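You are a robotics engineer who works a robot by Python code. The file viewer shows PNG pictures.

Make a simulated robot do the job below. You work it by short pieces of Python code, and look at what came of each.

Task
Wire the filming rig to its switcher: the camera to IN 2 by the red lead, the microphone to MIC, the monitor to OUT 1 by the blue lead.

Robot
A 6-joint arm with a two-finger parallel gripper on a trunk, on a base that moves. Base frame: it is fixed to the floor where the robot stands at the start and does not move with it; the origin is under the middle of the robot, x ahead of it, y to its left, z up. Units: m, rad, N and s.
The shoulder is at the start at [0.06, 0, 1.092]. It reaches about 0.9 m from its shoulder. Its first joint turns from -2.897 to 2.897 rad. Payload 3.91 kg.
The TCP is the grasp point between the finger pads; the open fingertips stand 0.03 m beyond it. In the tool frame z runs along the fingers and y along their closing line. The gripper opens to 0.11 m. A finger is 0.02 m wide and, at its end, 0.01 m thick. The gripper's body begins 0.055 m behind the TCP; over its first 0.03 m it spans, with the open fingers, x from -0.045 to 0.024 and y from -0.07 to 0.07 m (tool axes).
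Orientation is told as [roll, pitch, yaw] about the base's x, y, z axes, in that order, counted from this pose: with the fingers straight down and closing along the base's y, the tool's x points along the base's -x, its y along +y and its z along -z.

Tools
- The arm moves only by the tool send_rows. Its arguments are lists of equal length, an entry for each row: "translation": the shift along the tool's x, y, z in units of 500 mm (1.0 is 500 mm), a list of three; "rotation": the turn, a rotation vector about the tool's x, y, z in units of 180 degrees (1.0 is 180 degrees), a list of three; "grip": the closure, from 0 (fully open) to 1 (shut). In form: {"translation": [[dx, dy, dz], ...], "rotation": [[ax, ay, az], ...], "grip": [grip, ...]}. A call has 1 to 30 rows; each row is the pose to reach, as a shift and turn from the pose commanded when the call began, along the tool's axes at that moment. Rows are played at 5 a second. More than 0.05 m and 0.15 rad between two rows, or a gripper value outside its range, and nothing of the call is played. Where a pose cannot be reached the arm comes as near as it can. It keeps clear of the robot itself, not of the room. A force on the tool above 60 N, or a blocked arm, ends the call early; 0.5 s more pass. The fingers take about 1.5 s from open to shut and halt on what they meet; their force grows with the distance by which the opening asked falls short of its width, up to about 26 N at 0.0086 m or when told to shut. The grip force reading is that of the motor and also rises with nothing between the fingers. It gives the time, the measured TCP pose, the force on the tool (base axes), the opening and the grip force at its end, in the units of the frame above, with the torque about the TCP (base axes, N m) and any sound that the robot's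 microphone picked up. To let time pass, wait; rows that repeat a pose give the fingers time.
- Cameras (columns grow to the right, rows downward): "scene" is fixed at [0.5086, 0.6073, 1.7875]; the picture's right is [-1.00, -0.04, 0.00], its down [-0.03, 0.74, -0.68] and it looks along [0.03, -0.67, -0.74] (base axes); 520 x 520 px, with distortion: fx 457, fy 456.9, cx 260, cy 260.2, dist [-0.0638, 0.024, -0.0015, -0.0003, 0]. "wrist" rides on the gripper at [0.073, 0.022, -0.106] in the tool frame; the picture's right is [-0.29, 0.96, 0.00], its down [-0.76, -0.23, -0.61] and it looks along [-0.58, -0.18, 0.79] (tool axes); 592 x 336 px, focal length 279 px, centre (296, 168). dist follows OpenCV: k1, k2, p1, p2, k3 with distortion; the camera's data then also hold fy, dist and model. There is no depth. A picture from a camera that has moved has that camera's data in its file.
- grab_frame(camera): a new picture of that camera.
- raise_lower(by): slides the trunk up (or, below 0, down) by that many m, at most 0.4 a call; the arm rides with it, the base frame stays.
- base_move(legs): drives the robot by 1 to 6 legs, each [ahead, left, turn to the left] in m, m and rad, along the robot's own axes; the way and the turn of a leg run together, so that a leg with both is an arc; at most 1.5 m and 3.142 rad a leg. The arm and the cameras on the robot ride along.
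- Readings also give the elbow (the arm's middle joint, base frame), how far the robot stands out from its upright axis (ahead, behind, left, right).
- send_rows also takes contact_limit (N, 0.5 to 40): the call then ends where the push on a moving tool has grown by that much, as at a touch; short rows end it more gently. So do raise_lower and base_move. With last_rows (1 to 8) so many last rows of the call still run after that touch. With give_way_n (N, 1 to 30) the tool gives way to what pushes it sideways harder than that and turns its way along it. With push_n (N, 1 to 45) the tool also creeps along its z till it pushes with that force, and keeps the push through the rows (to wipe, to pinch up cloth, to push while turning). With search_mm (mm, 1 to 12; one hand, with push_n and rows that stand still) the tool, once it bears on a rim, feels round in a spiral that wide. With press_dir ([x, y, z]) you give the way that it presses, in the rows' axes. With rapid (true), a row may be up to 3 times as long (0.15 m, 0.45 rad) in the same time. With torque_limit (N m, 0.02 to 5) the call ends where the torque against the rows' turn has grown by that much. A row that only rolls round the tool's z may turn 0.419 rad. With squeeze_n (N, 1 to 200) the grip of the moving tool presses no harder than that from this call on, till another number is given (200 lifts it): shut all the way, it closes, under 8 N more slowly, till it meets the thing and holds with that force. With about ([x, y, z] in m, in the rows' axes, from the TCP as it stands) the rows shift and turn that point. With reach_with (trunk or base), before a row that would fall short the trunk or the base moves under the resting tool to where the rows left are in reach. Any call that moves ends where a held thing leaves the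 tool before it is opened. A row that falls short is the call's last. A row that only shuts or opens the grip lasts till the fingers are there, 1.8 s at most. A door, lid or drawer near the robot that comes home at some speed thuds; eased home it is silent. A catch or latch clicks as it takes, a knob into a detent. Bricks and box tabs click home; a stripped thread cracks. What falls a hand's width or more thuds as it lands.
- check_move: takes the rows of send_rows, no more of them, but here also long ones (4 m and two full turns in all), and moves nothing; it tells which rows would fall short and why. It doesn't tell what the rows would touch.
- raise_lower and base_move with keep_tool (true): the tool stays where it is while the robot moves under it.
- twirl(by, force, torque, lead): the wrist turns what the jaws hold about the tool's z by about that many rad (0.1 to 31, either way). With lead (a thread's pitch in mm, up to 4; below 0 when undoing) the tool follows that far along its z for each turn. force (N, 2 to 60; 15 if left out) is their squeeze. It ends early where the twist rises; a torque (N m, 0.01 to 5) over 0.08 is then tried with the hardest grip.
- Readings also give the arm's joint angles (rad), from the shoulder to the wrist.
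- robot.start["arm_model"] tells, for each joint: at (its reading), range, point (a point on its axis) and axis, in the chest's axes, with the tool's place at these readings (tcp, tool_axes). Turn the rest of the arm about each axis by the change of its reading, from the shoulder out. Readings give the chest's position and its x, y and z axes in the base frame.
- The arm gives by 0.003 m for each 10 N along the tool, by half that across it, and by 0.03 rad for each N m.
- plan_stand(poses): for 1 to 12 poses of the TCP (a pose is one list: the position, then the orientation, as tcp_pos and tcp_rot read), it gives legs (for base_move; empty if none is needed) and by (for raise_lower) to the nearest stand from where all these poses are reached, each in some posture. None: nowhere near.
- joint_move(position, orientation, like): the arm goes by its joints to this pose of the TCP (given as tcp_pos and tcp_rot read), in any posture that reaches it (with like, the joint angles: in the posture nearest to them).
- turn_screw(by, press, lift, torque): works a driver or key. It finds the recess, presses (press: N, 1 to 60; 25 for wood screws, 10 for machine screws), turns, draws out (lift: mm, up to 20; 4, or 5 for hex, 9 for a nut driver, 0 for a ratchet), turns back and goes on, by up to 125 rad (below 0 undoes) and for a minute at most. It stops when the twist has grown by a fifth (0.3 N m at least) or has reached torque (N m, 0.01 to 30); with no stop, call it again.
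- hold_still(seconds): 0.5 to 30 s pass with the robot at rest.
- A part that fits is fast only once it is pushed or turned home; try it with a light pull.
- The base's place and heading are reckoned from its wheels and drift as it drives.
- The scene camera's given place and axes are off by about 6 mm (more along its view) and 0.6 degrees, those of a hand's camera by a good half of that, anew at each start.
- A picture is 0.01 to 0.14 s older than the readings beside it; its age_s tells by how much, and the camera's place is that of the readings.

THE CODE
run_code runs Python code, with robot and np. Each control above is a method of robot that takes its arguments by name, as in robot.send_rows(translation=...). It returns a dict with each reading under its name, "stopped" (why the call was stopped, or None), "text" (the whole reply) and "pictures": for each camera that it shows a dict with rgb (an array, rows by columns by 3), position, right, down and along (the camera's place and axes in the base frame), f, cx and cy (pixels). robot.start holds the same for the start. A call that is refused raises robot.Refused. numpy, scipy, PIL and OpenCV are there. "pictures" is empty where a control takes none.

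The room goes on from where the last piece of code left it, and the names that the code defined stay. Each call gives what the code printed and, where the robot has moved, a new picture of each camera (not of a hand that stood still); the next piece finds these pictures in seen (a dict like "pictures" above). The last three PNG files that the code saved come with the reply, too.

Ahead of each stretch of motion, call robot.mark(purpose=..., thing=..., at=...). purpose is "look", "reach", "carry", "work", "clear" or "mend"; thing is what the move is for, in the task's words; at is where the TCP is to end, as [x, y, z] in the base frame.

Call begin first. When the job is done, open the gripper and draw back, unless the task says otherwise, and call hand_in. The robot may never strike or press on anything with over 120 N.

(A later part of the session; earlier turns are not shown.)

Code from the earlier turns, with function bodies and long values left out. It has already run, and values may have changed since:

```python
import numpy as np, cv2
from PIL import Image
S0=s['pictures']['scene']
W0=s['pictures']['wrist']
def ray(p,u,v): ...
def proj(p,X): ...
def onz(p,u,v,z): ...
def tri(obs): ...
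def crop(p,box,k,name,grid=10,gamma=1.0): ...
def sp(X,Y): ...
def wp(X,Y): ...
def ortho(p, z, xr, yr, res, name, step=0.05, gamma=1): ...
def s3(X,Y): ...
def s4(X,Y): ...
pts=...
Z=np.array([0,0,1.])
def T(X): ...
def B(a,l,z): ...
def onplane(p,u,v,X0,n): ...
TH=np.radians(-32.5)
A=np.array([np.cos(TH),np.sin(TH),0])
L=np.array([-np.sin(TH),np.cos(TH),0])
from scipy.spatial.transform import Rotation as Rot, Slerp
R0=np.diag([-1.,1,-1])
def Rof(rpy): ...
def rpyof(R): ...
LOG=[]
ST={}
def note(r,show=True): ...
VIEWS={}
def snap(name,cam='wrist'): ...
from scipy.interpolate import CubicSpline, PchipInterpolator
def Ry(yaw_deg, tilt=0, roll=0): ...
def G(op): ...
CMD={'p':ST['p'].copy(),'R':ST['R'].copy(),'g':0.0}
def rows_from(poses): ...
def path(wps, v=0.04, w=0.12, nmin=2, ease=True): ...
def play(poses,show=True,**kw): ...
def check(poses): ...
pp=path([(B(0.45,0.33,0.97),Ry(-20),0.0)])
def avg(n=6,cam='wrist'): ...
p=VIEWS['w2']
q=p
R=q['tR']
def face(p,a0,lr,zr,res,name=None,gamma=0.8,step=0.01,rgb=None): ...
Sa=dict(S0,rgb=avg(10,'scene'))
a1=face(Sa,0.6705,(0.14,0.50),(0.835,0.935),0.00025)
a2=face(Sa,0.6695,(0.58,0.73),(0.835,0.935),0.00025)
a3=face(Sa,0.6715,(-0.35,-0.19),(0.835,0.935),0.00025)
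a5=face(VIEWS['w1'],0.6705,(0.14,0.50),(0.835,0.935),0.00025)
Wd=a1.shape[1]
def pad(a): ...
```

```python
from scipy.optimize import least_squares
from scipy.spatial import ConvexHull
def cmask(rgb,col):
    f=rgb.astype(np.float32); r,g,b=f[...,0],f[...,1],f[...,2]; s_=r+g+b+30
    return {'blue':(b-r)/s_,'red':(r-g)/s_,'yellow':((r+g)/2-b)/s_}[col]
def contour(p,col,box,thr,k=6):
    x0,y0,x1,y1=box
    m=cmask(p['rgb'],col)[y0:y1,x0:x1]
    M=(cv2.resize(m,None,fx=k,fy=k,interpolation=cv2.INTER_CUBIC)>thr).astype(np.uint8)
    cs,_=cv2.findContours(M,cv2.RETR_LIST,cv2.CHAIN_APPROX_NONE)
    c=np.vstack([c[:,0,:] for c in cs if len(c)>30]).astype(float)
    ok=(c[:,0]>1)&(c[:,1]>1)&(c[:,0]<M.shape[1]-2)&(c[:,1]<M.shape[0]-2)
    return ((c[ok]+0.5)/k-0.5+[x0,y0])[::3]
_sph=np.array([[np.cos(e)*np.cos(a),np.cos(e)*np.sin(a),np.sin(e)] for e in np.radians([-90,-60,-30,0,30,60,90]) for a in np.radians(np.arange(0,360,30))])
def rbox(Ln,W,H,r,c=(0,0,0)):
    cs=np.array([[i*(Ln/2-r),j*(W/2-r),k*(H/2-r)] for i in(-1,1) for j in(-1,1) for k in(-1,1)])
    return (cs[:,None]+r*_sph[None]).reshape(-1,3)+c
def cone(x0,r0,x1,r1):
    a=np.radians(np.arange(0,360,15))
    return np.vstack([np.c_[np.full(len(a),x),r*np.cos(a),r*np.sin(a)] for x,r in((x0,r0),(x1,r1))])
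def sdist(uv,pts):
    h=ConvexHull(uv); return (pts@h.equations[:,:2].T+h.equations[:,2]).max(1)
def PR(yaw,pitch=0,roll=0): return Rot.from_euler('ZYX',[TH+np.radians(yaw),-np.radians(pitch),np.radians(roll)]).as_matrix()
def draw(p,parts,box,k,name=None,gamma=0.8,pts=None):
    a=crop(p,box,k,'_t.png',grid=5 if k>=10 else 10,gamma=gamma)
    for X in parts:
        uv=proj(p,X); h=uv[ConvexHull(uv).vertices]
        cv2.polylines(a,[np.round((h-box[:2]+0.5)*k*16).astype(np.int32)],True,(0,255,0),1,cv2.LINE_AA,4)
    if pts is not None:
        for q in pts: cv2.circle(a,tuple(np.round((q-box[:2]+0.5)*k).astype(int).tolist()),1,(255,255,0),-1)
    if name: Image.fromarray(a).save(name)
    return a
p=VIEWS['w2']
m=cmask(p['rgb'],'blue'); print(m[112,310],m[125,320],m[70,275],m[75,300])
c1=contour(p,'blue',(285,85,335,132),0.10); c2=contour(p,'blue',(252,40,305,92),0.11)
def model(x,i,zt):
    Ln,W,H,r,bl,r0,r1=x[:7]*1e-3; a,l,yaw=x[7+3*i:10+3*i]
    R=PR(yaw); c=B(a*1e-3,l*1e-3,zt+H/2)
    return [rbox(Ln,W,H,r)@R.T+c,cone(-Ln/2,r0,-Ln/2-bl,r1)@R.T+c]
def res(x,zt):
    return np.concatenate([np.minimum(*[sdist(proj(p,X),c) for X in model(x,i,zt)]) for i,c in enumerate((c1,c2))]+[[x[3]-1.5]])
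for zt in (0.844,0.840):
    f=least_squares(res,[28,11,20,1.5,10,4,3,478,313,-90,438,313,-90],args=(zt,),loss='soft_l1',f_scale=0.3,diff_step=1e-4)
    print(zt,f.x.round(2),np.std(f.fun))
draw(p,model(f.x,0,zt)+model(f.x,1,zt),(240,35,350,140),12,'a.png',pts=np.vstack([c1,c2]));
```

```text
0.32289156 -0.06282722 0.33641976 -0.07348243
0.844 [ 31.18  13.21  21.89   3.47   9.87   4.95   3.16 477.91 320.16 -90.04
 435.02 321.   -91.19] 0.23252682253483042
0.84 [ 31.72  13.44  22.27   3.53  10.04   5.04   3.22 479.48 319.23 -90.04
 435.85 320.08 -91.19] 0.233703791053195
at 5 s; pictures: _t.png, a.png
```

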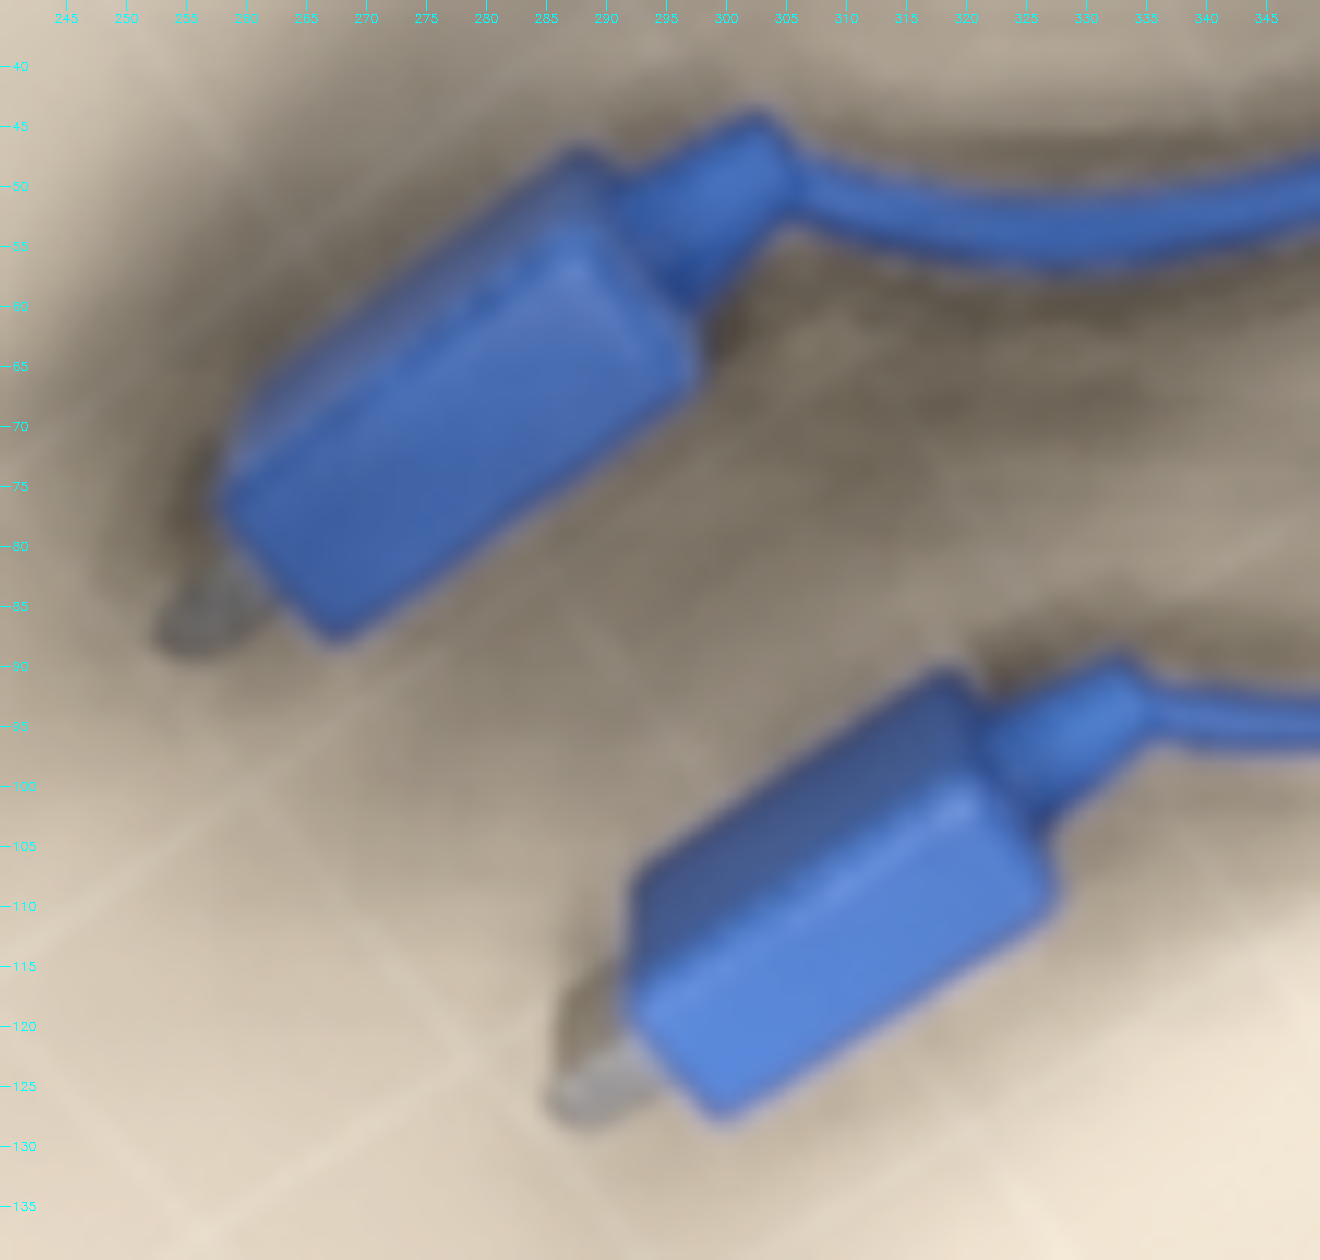

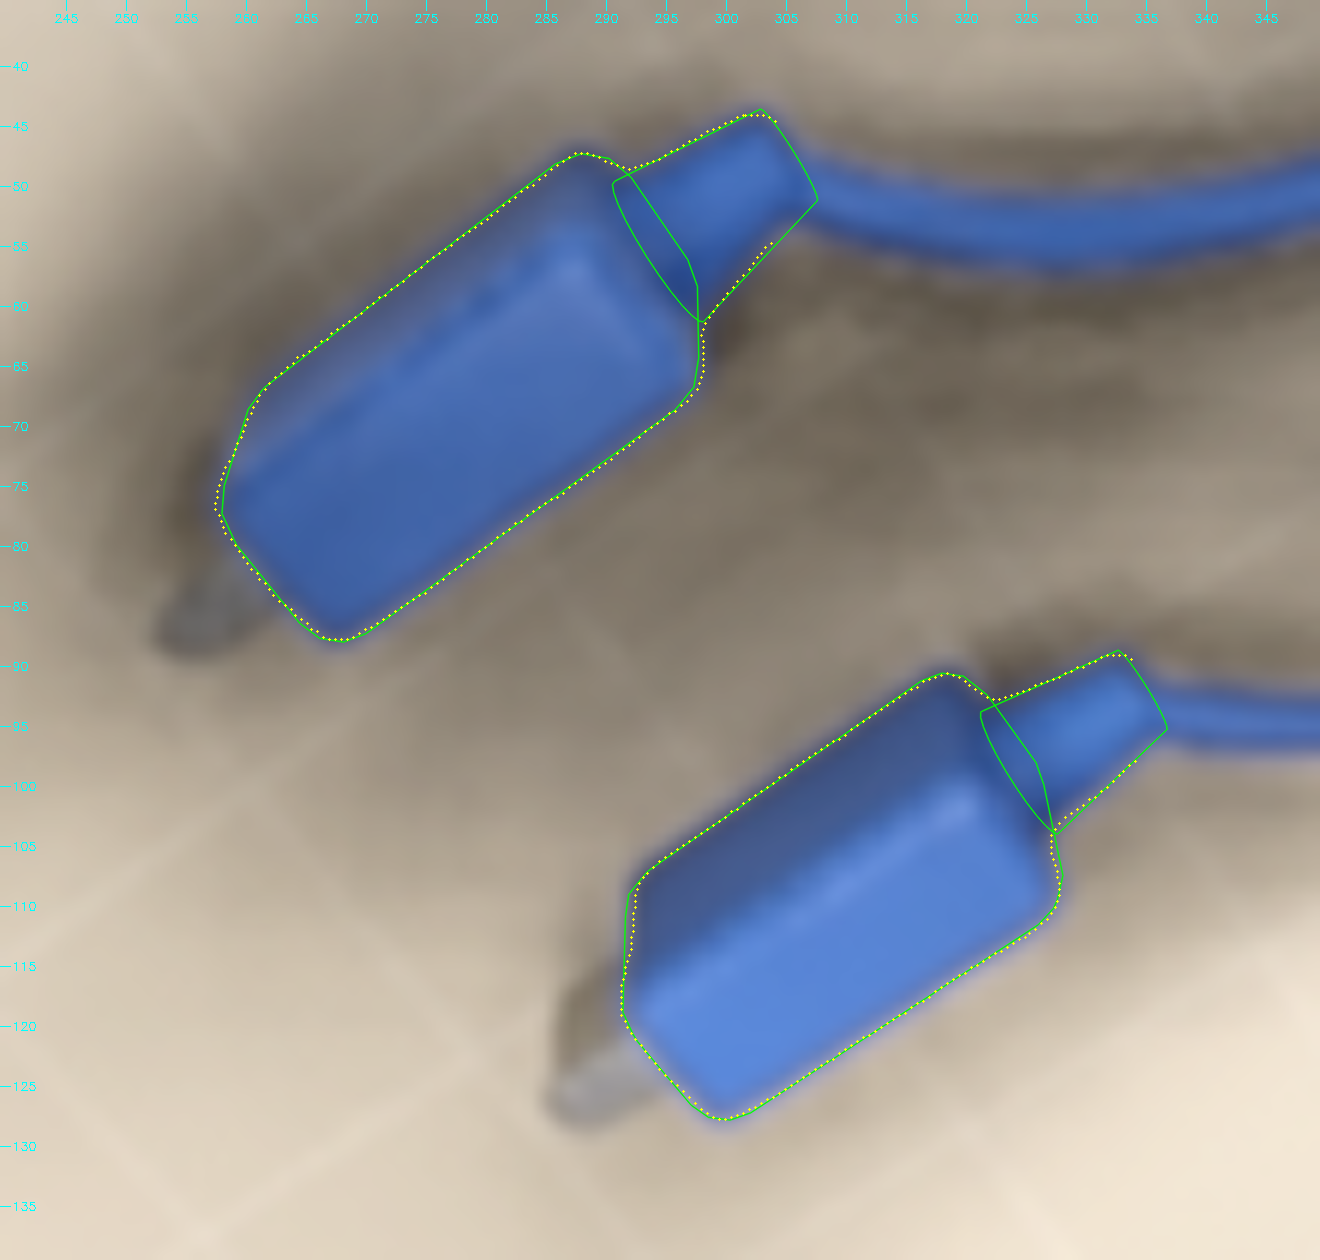

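```python
pp=path([(B(0.56,0.03,0.975),Ry(-47),G(0.07)),(B(0.604,-0.135,0.95),Ry(-57.5),G(0.048))])
check(pp)
r=play(pp)
p=snap('w3'); p['rgb']=avg(); crop(p,(0,0,592,336),2,'w.png',grid=20);
q=p; R=q['tR']; print((R.T@(q['position']-q['tp'])).round(4),(R.T@q['right']).round(4),(R.T@q['down']).round(4),(R.T@q['along']).round(4))
crop(p,(240,40,400,180),8,'a.png',grid=10);
```

```text
every row is in reach
t 9.2 T [ 0.6053 -0.1369  0.9486] rot [ 1.000e-03  2.000e-03 -1.571e+00] F [0.  0.1 0.7] Tq [-0.02 -0.01 -0.02] open 0.0479 gf 0.0 stopped None
   joint angles: [0.667, 1.059, 0.0, 0.859, 0.002, 1.223, 0.325] | joints allow a turn about the tool's z of: [2.618, -3.316]
[ 0.0722  0.0216 -0.1052] [-2.929e-01  9.562e-01  4.000e-04] [-0.7585 -0.2321 -0.6089] [-0.582  -0.1786  0.7933]
at 9 s; pictures: scene, wrist, w.png, a.png
```

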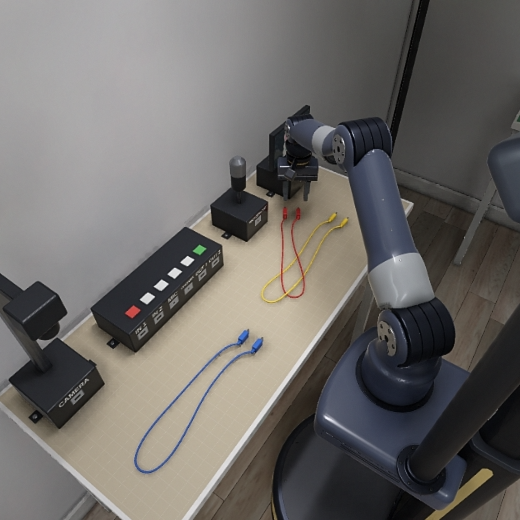

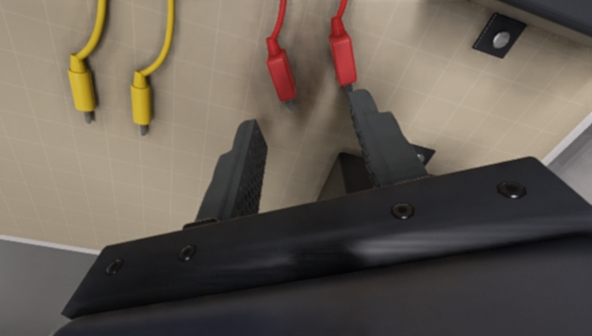

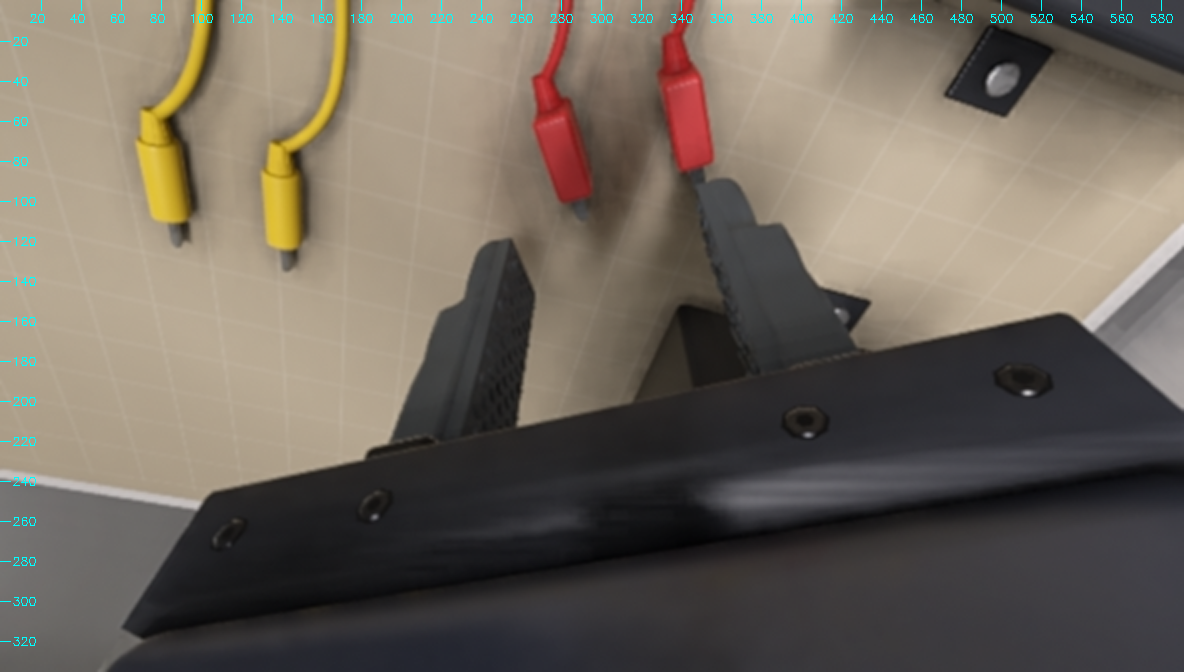

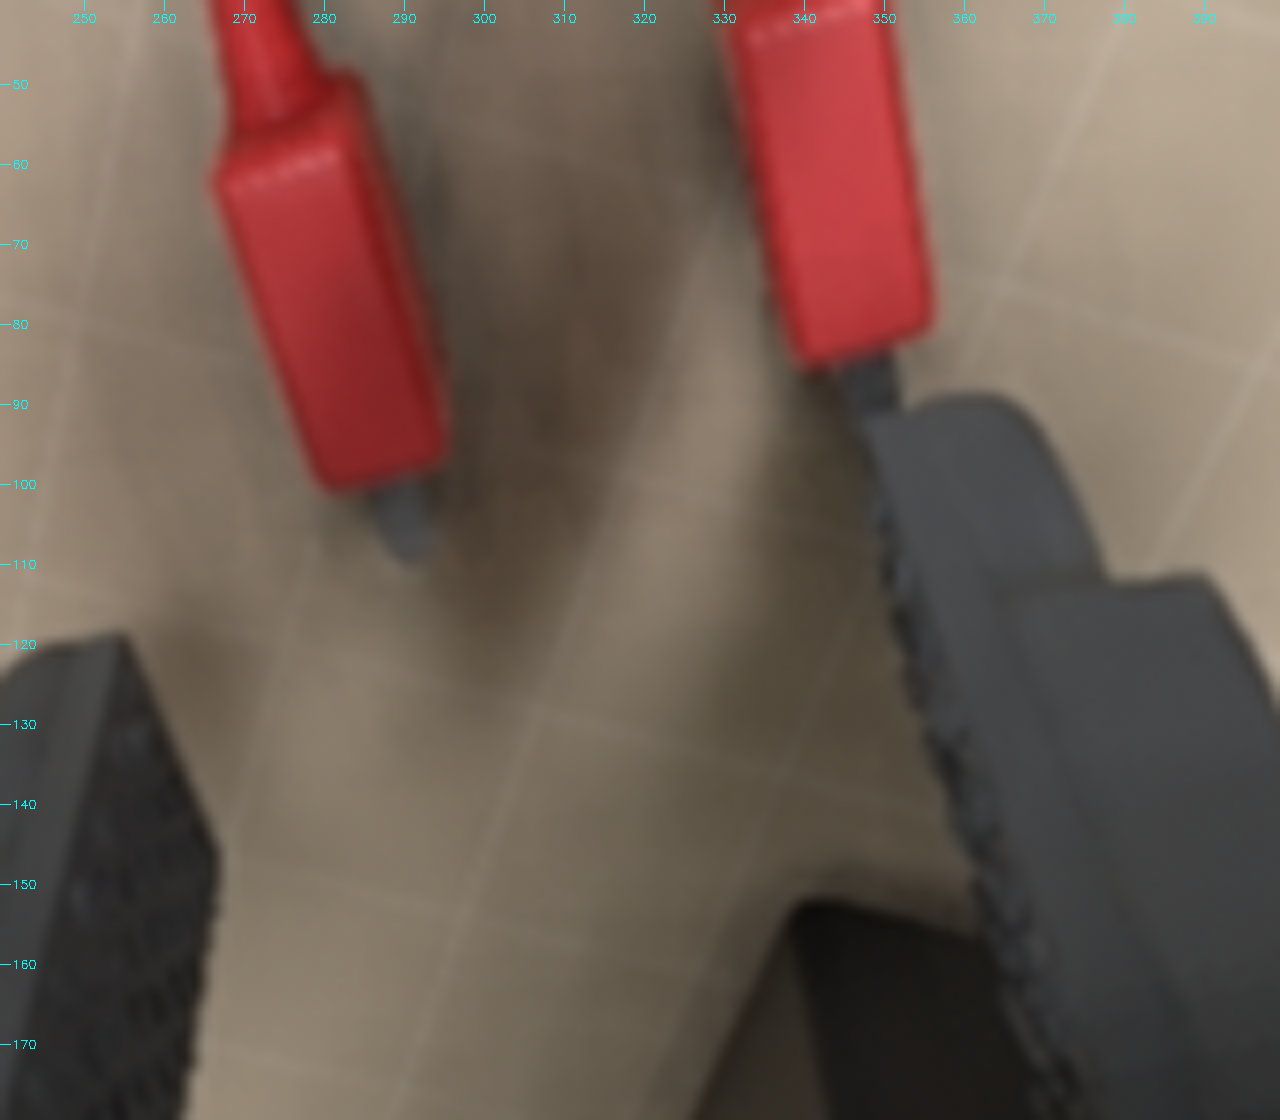

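```python
p=VIEWS['w2']; q=VIEWS['w3']
a=np.hstack([crop(p,(185,120,235,175),10,'_t.png',5),crop(p,(395,60,445,115),10,'_t.png',5,0.6)])
b=np.hstack([crop(q,(230,105,280,160),10,'_t.png',5,0.7),crop(q,(330,78,380,133),10,'_t.png',5,0.6)])
Image.fromarray(np.vstack([a,b])).save('a.png')
def camtool(vs):
    ps=[v['tR'].T@(v['position']-v['tp']) for v in vs]
    Rs=Rot.from_matrix([v['tR'].T@np.array([v['right'],v['down'],v['along']]).T for v in vs]).mean().as_matrix()
    return np.mean(ps,0),Rs
pc,Rc=camtool([VIEWS[k] for k in('w0','w1','w2','w3')]); print(pc,Rc.T)
CT=dict(position=pc,right=Rc[:,0],down=Rc[:,1],along=Rc[:,2],f=278.9,cx=296.,cy=168.)
for op in (0.11,0.0479):
    print(proj(CT,[[0.01,-op/2,0.03],[-0.01,-op/2,0.03],[0.01,op/2,0.03],[-0.01,op/2,0.03]]).round(1))
```

```text
[ 0.07207792  0.02118865 -0.10531654] [[-2.91164017e-01  9.56672742e-01  8.83096564e-04]
 [-7.59369187e-01 -2.30552893e-01 -6.08443753e-01]
 [-5.81877953e-01 -1.77827524e-01  7.93596509e-01]]
[[198.9 136.7]
 [215.2 164. ]
 [398.5  80.8]
 [401.4 116. ]]
[[250.  122.4]
 [263.2 151.6]
 [336.6  98.1]
 [344.1 130.8]]
at 9 s; pictures: _t.png, a.png
```

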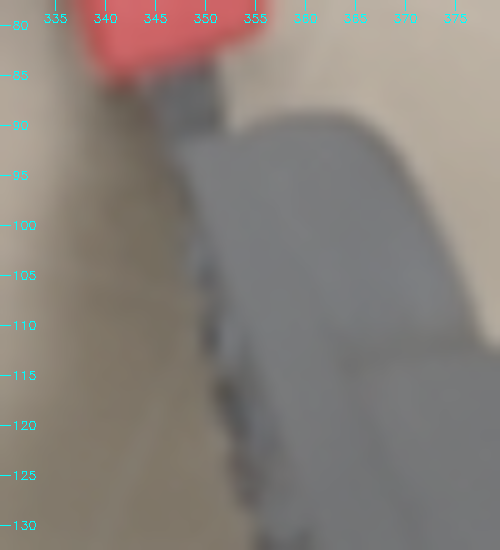

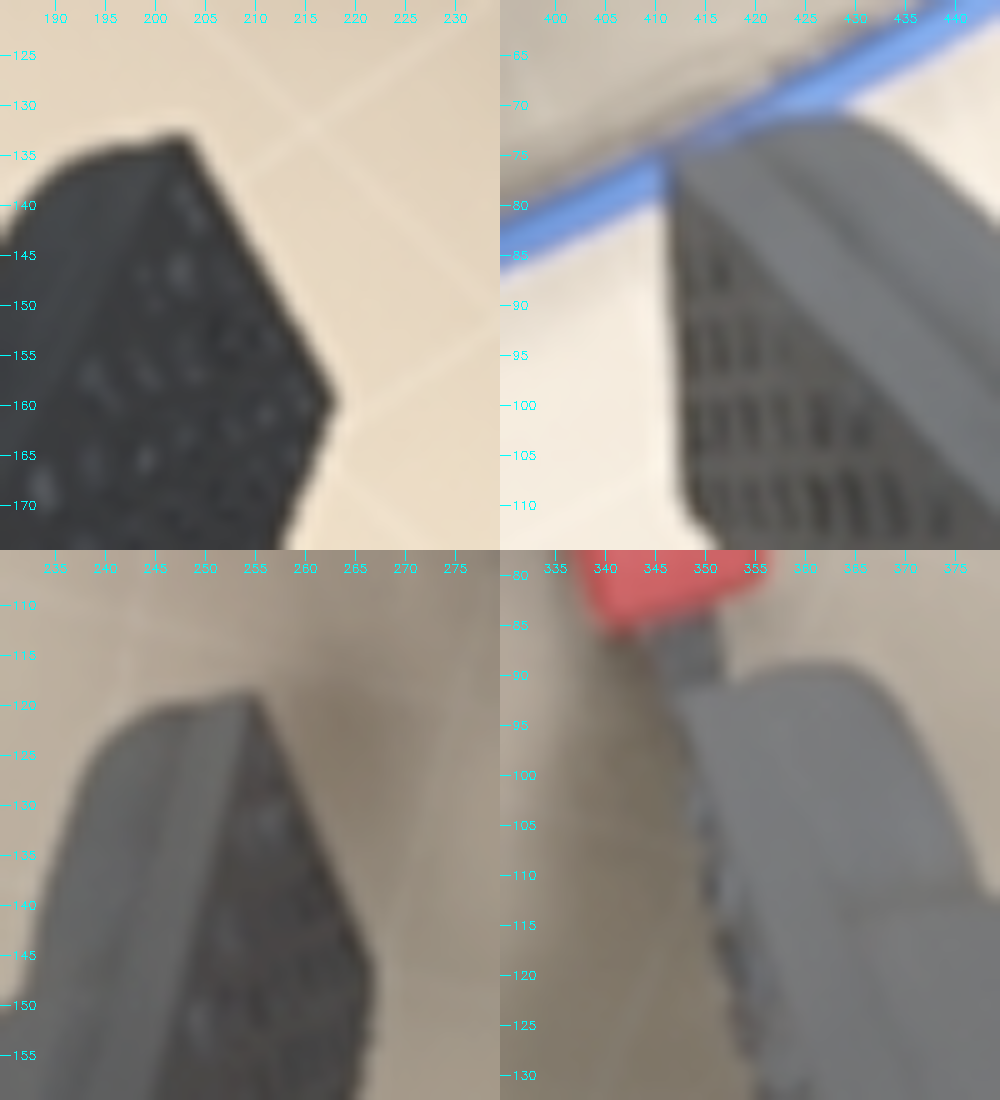

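```python
def camR(p): 
    U,_,Vt=np.linalg.svd(np.array([p['right'],p['down'],p['along']]).T); return U@Vt
def moved(p,dp,dr):
    R=camR(p); R2=R@Rot.from_rotvec(dr).as_matrix()
    return dict(p,position=np.array(p['position'])+R@dp,right=R2[:,0],down=R2[:,1],along=R2[:,2])
def fproj(p,X):
    if 'dist' in p: return proj(p,X)
    Y=(np.atleast_2d(X)-p['position'])@np.array([p['right'],p['down'],p['along']]).T
    return Y[:,:2]/Y[:,2:]*p['f']+[p['cx'],p['cy']]
def autocont(p,col,box,keep=None):
    x0,y0,x1,y1=box; m=cmask(p['rgb'],col)[y0:y1,x0:x1]
    lo=np.percentile(m,15); hi=np.percentile(m,90)
    return contour(p,col,box,(lo+hi)/2 if keep is None else keep)
def plugparts(kind,D,c,R):
    if kind=='flat':
        Ln,W,H,r,bl,r0,r1=D
        return [rbox(Ln,W,H,r)@R.T+c,cone(-Ln/2,r0,-Ln/2-bl,r1)@R.T+c]
    Ln,rr,bl,r0,r1=D
    return [cone(Ln/2,rr,-Ln/2,rr)@R.T+c,cone(-Ln/2,r0,-Ln/2-bl,r1)@R.T+c]
VIEWS['S']=Sa|{'rgb':S0['rgb']}
obs=[('w2','b1',c1),('w2','b2',c2),
 ('w1','b1',autocont(VIEWS['w1'],'blue',(158,127,185,149))),('w1','b2',autocont(VIEWS['w1'],'blue',(145,106,172,127))),
 ('w1','r1',autocont(VIEWS['w1'],'red',(41,233,58,247))),('w1','r2',autocont(VIEWS['w1'],'red',(20,224,36,240))),
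 ('w3','r1',autocont(VIEWS['w3'],'red',(322,20,362,92))),('w3','r2',autocont(VIEWS['w3'],'red',(260,40,302,106))),
 ('w3','y1',autocont(VIEWS['w3'],'yellow',(124,77,158,130))),('w3','y2',autocont(VIEWS['w3'],'yellow',(60,60,102,116))),
 ('w2','y1',autocont(VIEWS['w2'],'yellow',(31,294,50,312))),('w2','y2',autocont(VIEWS['w2'],'yellow',(2,283,21,302))),
 ('S','b1',autocont(S0,'blue',(237,326,252,346))),('S','b2',autocont(S0,'blue',(251,335,266,355))),
 ('S','r1',autocont(S0,'red',(279,204,290,218))),('S','r2',autocont(S0,'red',(292,204,303,218))),
 ('S','y1',autocont(S0,'yellow',(328,209,339,224))),('S','y2',autocont(S0,'yellow',(340,214,351,229)))]
obs=[(v,n,c[::max(1,len(c)//40)]) for v,n,c in obs]
names=['b1','b2','r1','r2','y1','y2']
init=dict(b1=[478,320,-90],b2=[435,321,-91],r1=[642,-116,-57],r2=[607,-139,-57],y1=[513,-187,-90],y2=[473,-187,-90])
FP=[(0.11,1,-1,(203,132.3)),(0.11,-1,-1,(218.3,159.7)),(0.11,1,1,(410.7,75.3)),(0.11,-1,1,(412.5,110)),(0.0479,1,-1,(255,118.3)),(0.0479,-1,-1,(267,146.3)),(0.0479,1,1,(346.8,91.8))]
VN=['w1','w2','w3','S']
def unpack(x):
    d={};i=0
    for k,n in [('he',6),('fg',3),('zt',1),('D',7),('DY',5),('pl',18),('vn',24),('dil',4)]:
        d[k]=x[i:i+n]; i+=n
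    return d
def cams(d):
    C={}
    for i,v in enumerate(VN):
        p=VIEWS[v]; e=d['vn'][6*i:6*i+6]*1e-3
        if v!='S': p=moved(p,d['he'][:3]*1e-3,d['he'][3:]*1e-3)
        C[v]=moved(p,e[:3],e[3:])
    return C
def parts(d,n):
    a,l,yaw=d['pl'][3*names.index(n):][:3]; zt=d['zt'][0]*1e-3
    if n[0]=='y': return plugparts('round',d['DY']*1e-3,B(a*1e-3,l*1e-3,zt+d['DY'][1]*1e-3),PR(yaw))
    return plugparts('flat',d['D']*1e-3,B(a*1e-3,l*1e-3,zt+d['D'][2]*5e-4),PR(yaw))
def res(x):
    d=unpack(x);C=cams(d);out=[]
    PP={n:parts(d,n) for n in names}
    for v,n,c in obs:
        e=np.minimum(*[sdist(fproj(C[v],X),c) for X in PP[n]])-d['dil'][VN.index(v)]
        out.append(np.sign(e)*np.sqrt(2*(np.sqrt(1+(e/0.4)**2)-1))*0.5)
    ct=moved(CT,d['he'][:3]*1e-3,d['he'][3:]*1e-3)
    hw,go,tz=d['fg']*1e-3
    for op,sx,sy,uv in FP: out.append((fproj(ct,[sx*hw,sy*(op/2+go),tz])[0]-uv)/0.4)
    out+= [d['he'][:3]/3.5,d['he'][3:]/6,(d['fg']-[10,0,30])/[0.5,1,0.7],d['vn'][:18]/np.tile([.5,.5,.5,1.5,1.5,1.5],3),d['vn'][18:]/[10,10,12,15,15,15],d['dil']/0.4,[(d['D'][3]-2.5)/1]]
    return np.concatenate(out)
x0=np.r_[np.zeros(6),10,0,30,844,30,12,21,2.5,10,5,3,30,7,10,5,3,np.ravel([init[n] for n in names]),np.zeros(28)]
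import time; t=time.time()
f=least_squares(res,x0,max_nfev=40); d=unpack(f.x); print(time.time()-t,f.cost)
cov=np.linalg.inv(f.jac.T@f.jac); sd=unpack(np.sqrt(np.diag(cov)))
for k in d: print(k,d[k].round(2),sd[k].round(2))
C=cams(d)
draw(C['w3'],sum([parts(d,n) for n in('r1','r2','y1','y2')],[]),(55,10,370,140),5,'a.png');
```

```text
29.35614323616028 49.37727831117463
he [-3.69  2.12  2.68 -1.98  0.51 -5.66] [0.35 0.58 0.92 2.6  1.92 1.69]
fg [ 9.59  0.93 29.99] [0.1  0.23 0.69]
zt [859.26] [1.36]
D [29.06 11.85 21.8   3.01  9.33  4.62  2.92] [0.46 0.33 0.66 0.41 0.5  0.27 0.29]
DY [ 27.94   6.1  215.24   4.29  -0.  ] [4.700000e-01 1.600000e-01 4.101174e+04 6.100000e-01 8.028200e+02]
pl [ 472.63  318.64  -89.62  432.8   319.17  -90.75  623.7  -111.4   -58.58
  589.19 -132.28  -58.58  496.99 -181.56  -90.77  457.92 -181.44  -90.6 ] [0.67 0.5  0.68 0.58 0.51 0.58 0.67 0.75 0.48 0.6  0.77 0.53 0.65 0.89
 0.55 0.71 0.88 0.53]
vn [ 0.04 -0.2  -0.04  0.81  0.52 -0.63  0.17  0.33  0.16 -1.13  0.29 -0.35
 -0.23 -0.02 -0.02 -0.   -0.5   0.04 -6.89 -1.95 -7.28 -0.85 11.43 10.61] [0.46 0.46 0.49 1.27 1.2  1.15 0.41 0.41 0.45 1.27 1.17 1.21 0.47 0.49
 0.48 1.48 1.44 1.46 5.72 6.51 5.07 5.29 4.65 3.94]
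dil [-0.68 -0.29 -0.37 -0.08] [0.1  0.15 0.23 0.08]
at 9 s; pictures: _t.png, a.png
```

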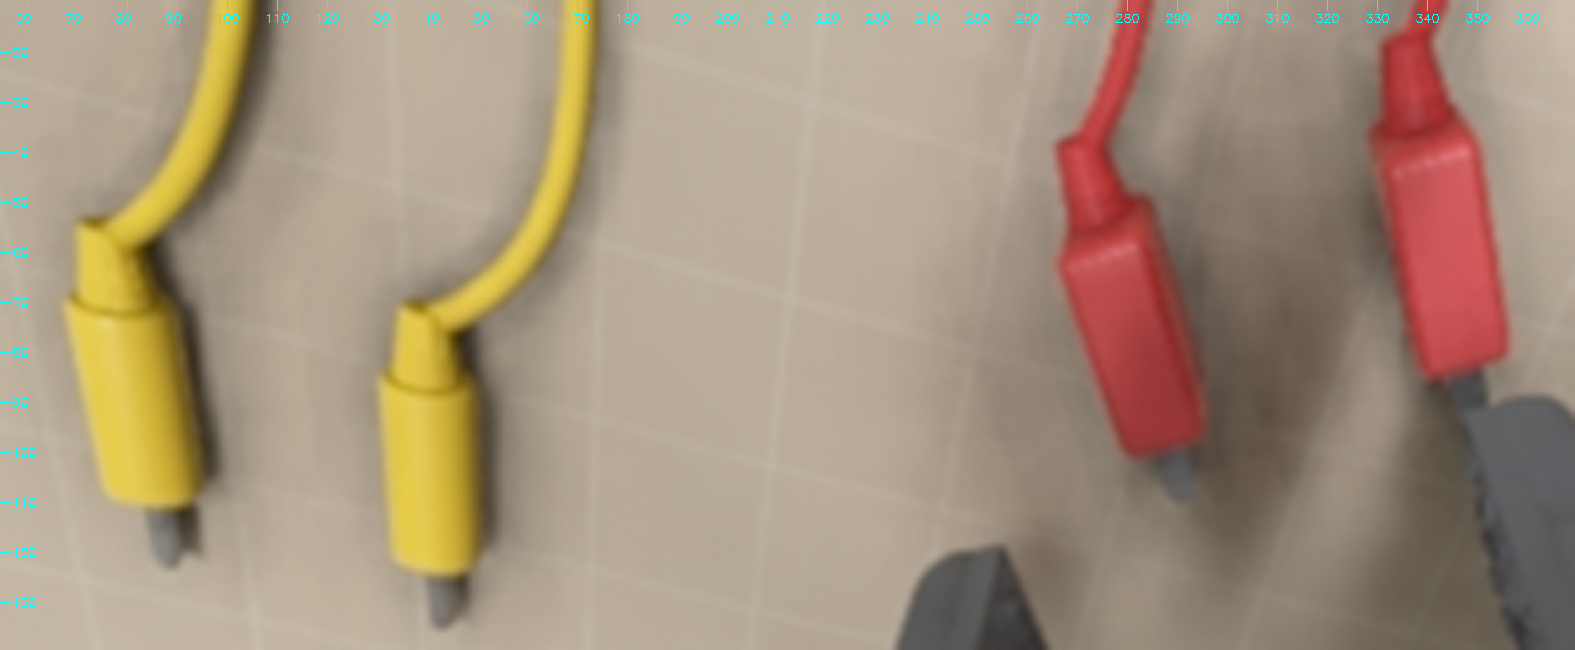

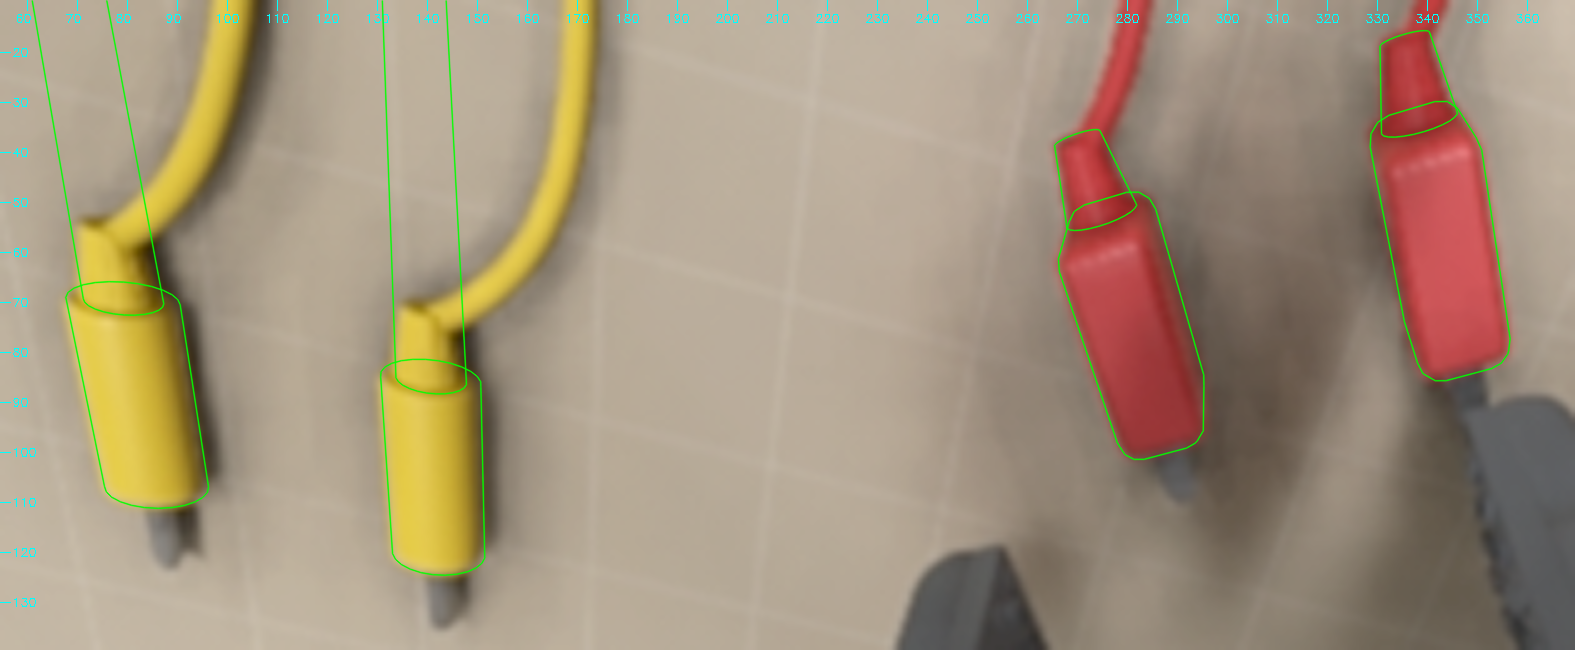

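```python
ZT=d['zt'][0]*1e-3; HE=d['he']*1e-3; SC=C['S']; DF=d['D']*1e-3; DY=np.array([28,6.1,9.5,4.6,2.9])*1e-3
PL={n:d['pl'][3*i:3*i+3].copy() for i,n in enumerate(names)}
P={k:onz(SC,*v,ZT) for k,v in pts.items()}
for k in P: print(k,T(P[k]).round(4))
SOCK={}
for k,uv,ref in [('IN2',s3(710,880),'swL'),('MIC',s3(847,744),'swL'),('OUT1',s3(1101,496),'swL'),('cam',s4(775,675),'camL'),('mic',sp(477,634),'micL'),('mon',sp(790,332),'monL')]:
    SOCK[k]=T(onplane(SC,*uv,(P[ref]+P[ref[:-1]+'R'])/2,A)); print(k,SOCK[k].round(4))
lc=T((P['camL']+P['camR'])/2)[1]
print('head',T(onplane(SC,39.2,308.3,B(0,lc,0),L)).round(3),T(onplane(SC,50,326,B(0,lc,0),L)).round(3))
def fix(p): return moved(p,HE[:3],HE[3:])
def tcp_cam(p):
    R=camR(p)@Rc.T; return np.array(p['position'])-R@pc,R
def sync(p):
    # best estimate of where the tool is
    return tcp_cam(p)
for k in('w1','w2','w3'):
    x,R=tcp_cam(VIEWS[k]); print(k,T(x).round(4),rpyof(R).round(4),T(VIEWS[k]['tp']).round(4))
print('cmd',T(CMD['p']),rpyof(CMD['R']))
# re-anchor the commanded pose on the mean of both readings
def anchor(p):
    x,R=tcp_cam(p); CMD['p']=(x+ST['p'])/2; CMD['R']=Rot.from_matrix([R,ST['R']]).mean().as_matrix()
anchor(VIEWS['w3'])
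a,l,yaw=PL['r2']; Rg=Ry(yaw); c=B(a*1e-3,l*1e-3,ZT)
pre=c-Rg[:,1]*0.014+Z*(0.030+0.0145)
print(T(pre))
robot.mark(purpose='reach',thing='red lead',at=pre.tolist())
r=play(path([(pre+Z*0.018,Rg,G(0.048)),(pre,Rg,G(0.048))],v=0.02))
p=snap('w4'); p['rgb']=avg(); x,R=tcp_cam(p); print(T(x).round(4),rpyof(R).round(4))
draw(fix(p),sum([parts(d,n) for n in('r1','r2')],[]),(220,40,440,200),6,'a.png');
```

```text
swL [0.6626 0.4905 0.8593]
swR [0.657  0.1525 0.8593]
camL [0.6647 0.7179 0.8593]
camR [0.6625 0.5895 0.8593]
micL [0.6562 0.0433 0.8593]
micR [ 0.6536 -0.0621  0.8593]
monL [ 0.6533 -0.1876  0.8593]
monR [ 0.6513 -0.3357  0.8593]
IN2 [0.6598 0.4024 0.8994]
MIC [0.6598 0.3473 0.899 ]
OUT1 [0.6598 0.2373 0.8966]
cam [0.6636 0.653  0.8986]
mic [ 0.6549 -0.0129  0.8995]
mon [ 0.6523 -0.264   0.8967]
head [0.569 0.654 1.285] [0.569 0.654 1.243]
w1 [0.3639 0.5812 1.1808] [-0.0015  0.0009 -0.58  ] [0.3638 0.5806 1.1804]
w2 [0.4483 0.3294 0.968 ] [ 1.700e-03  6.000e-04 -9.142e-01] [0.4486 0.33   0.9677]
w3 [ 0.6055 -0.1367  0.9486] [ 1.4000e-03  1.4000e-03 -1.5728e+00] [ 0.6053 -0.1369  0.9486]
cmd [ 0.604 -0.135  0.95 ] [ 0.          0.         -1.57079633]
[ 0.57724357 -0.13958117  0.90376309]
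t 10.2 T [ 0.5763 -0.1388  0.9032] rot [-1.00e-03  4.00e-03 -1.59e+00] F [-0.1 -0.2  1. ] Tq [ 0.03  0.01 -0.04] open 0.0479 gf 0.1 stopped None
   joint angles: [0.698, 1.073, 0.0, 0.981, 0.002, 1.089, 0.311] | joints allow a turn about the tool's z of: [2.618, -3.316]
[ 0.577  -0.1382  0.9045] [ 3.0000e-04  4.9000e-03 -1.5891e+00]
at 10 s; pictures: scene, wrist, _t.png, a.png
```

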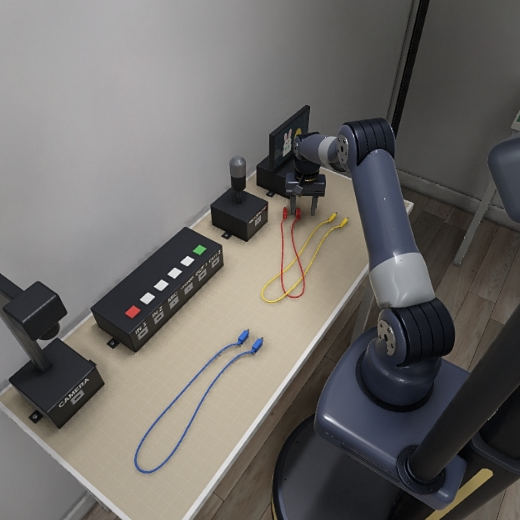

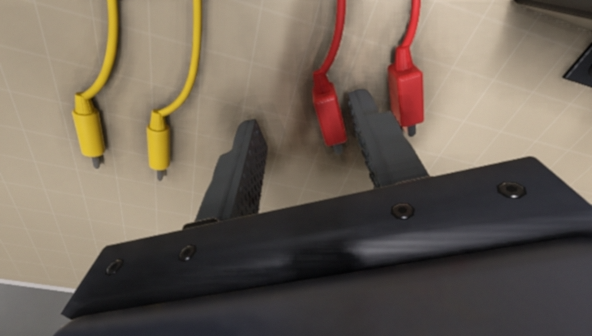

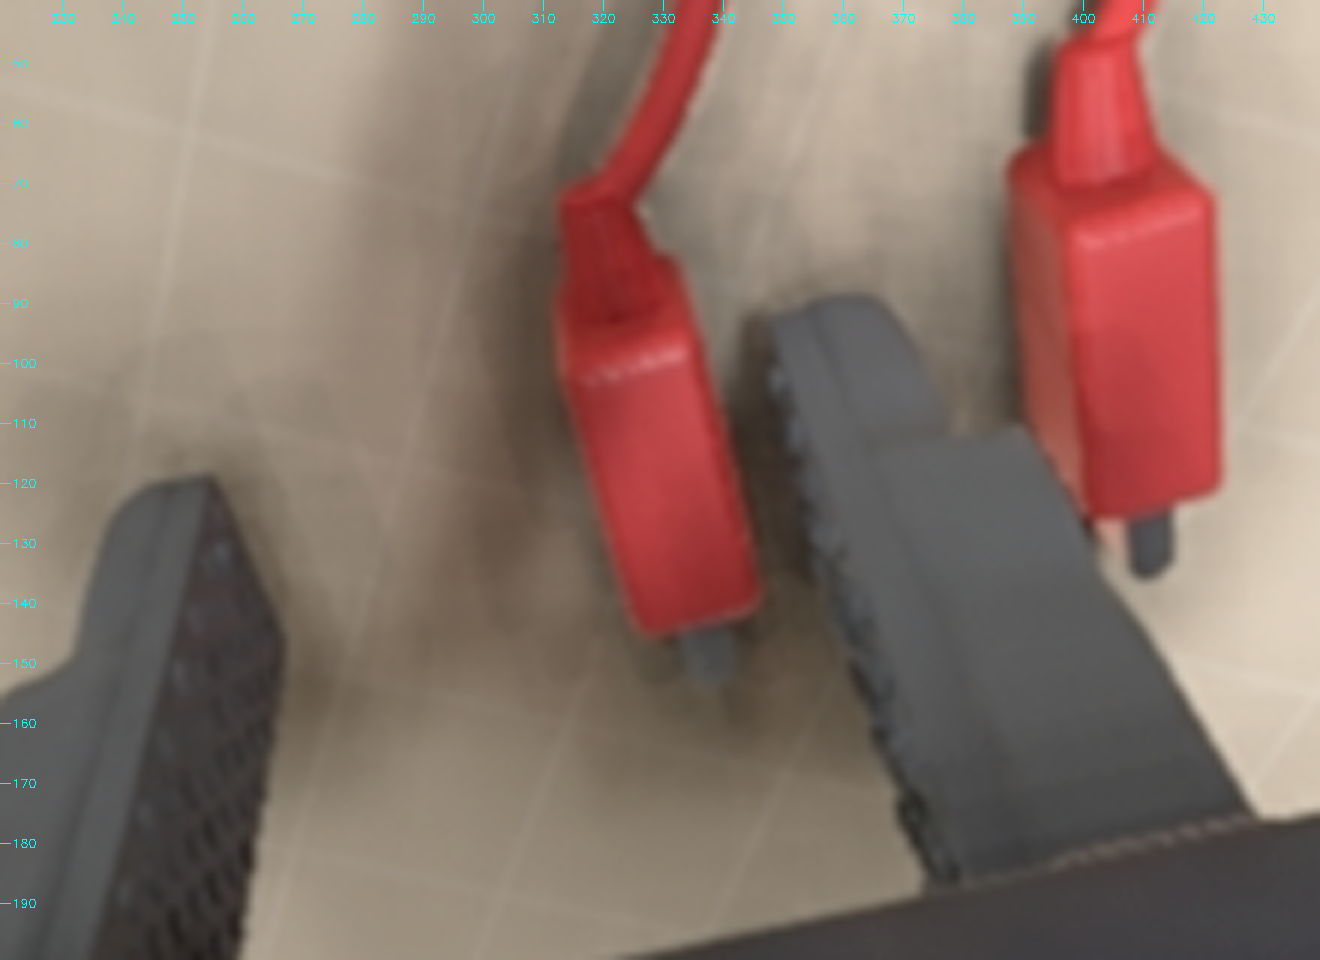

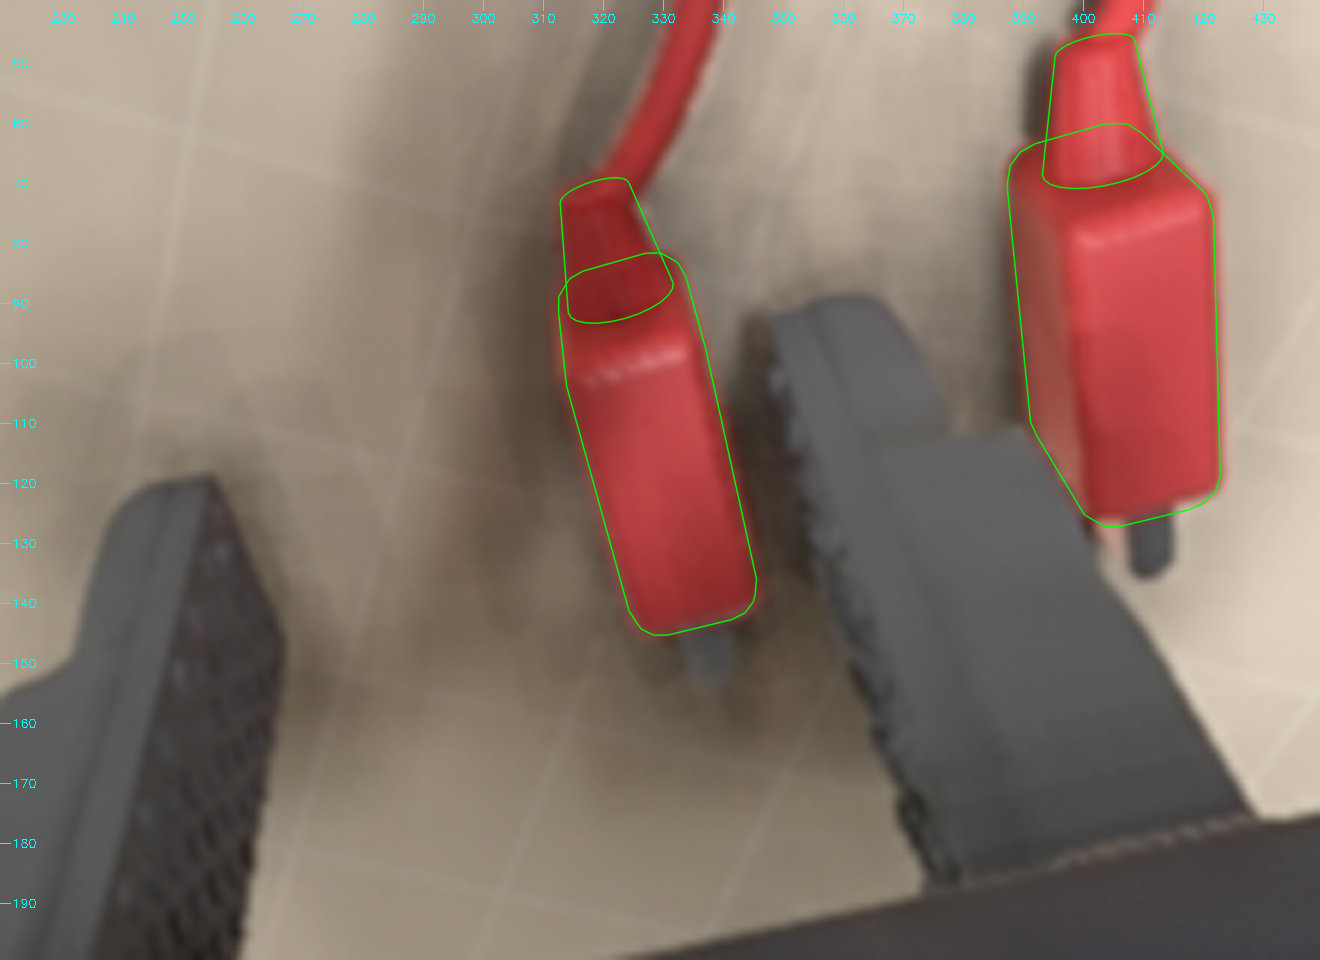

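```python
end=pre-Rg[:,1]*0.019+Z*0.008
robot.mark(purpose='work',thing='red lead',at=end.tolist())
r=play([(pre+(end-pre)*k,Rg,G(0.048)) for k in (0.45,1.0)])
p=snap('w5'); p['rgb']=avg(); x,R=tcp_cam(p); print(T(x).round(4),rpyof(R).round(4))
crop(p,(220,30,440,200),6,'a.png');
```

```text
t 11.0 T [ 0.5591 -0.1489  0.9115] rot [-1.00e-03  2.00e-03 -1.59e+00] F [-0.2  0.6 -0.5] Tq [ 0.01 -0.    0.01] open 0.0479 gf 0.1 stopped None
   joint angles: [0.731, 1.047, 0.0, 1.009, 0.002, 1.087, 0.278] | joints allow a turn about the tool's z of: [2.618, -3.142]
[ 0.5609 -0.1475  0.9119] [ 1.2000e-03  3.7000e-03 -1.5899e+00]
at 11 s; pictures: scene, wrist, a.png
```

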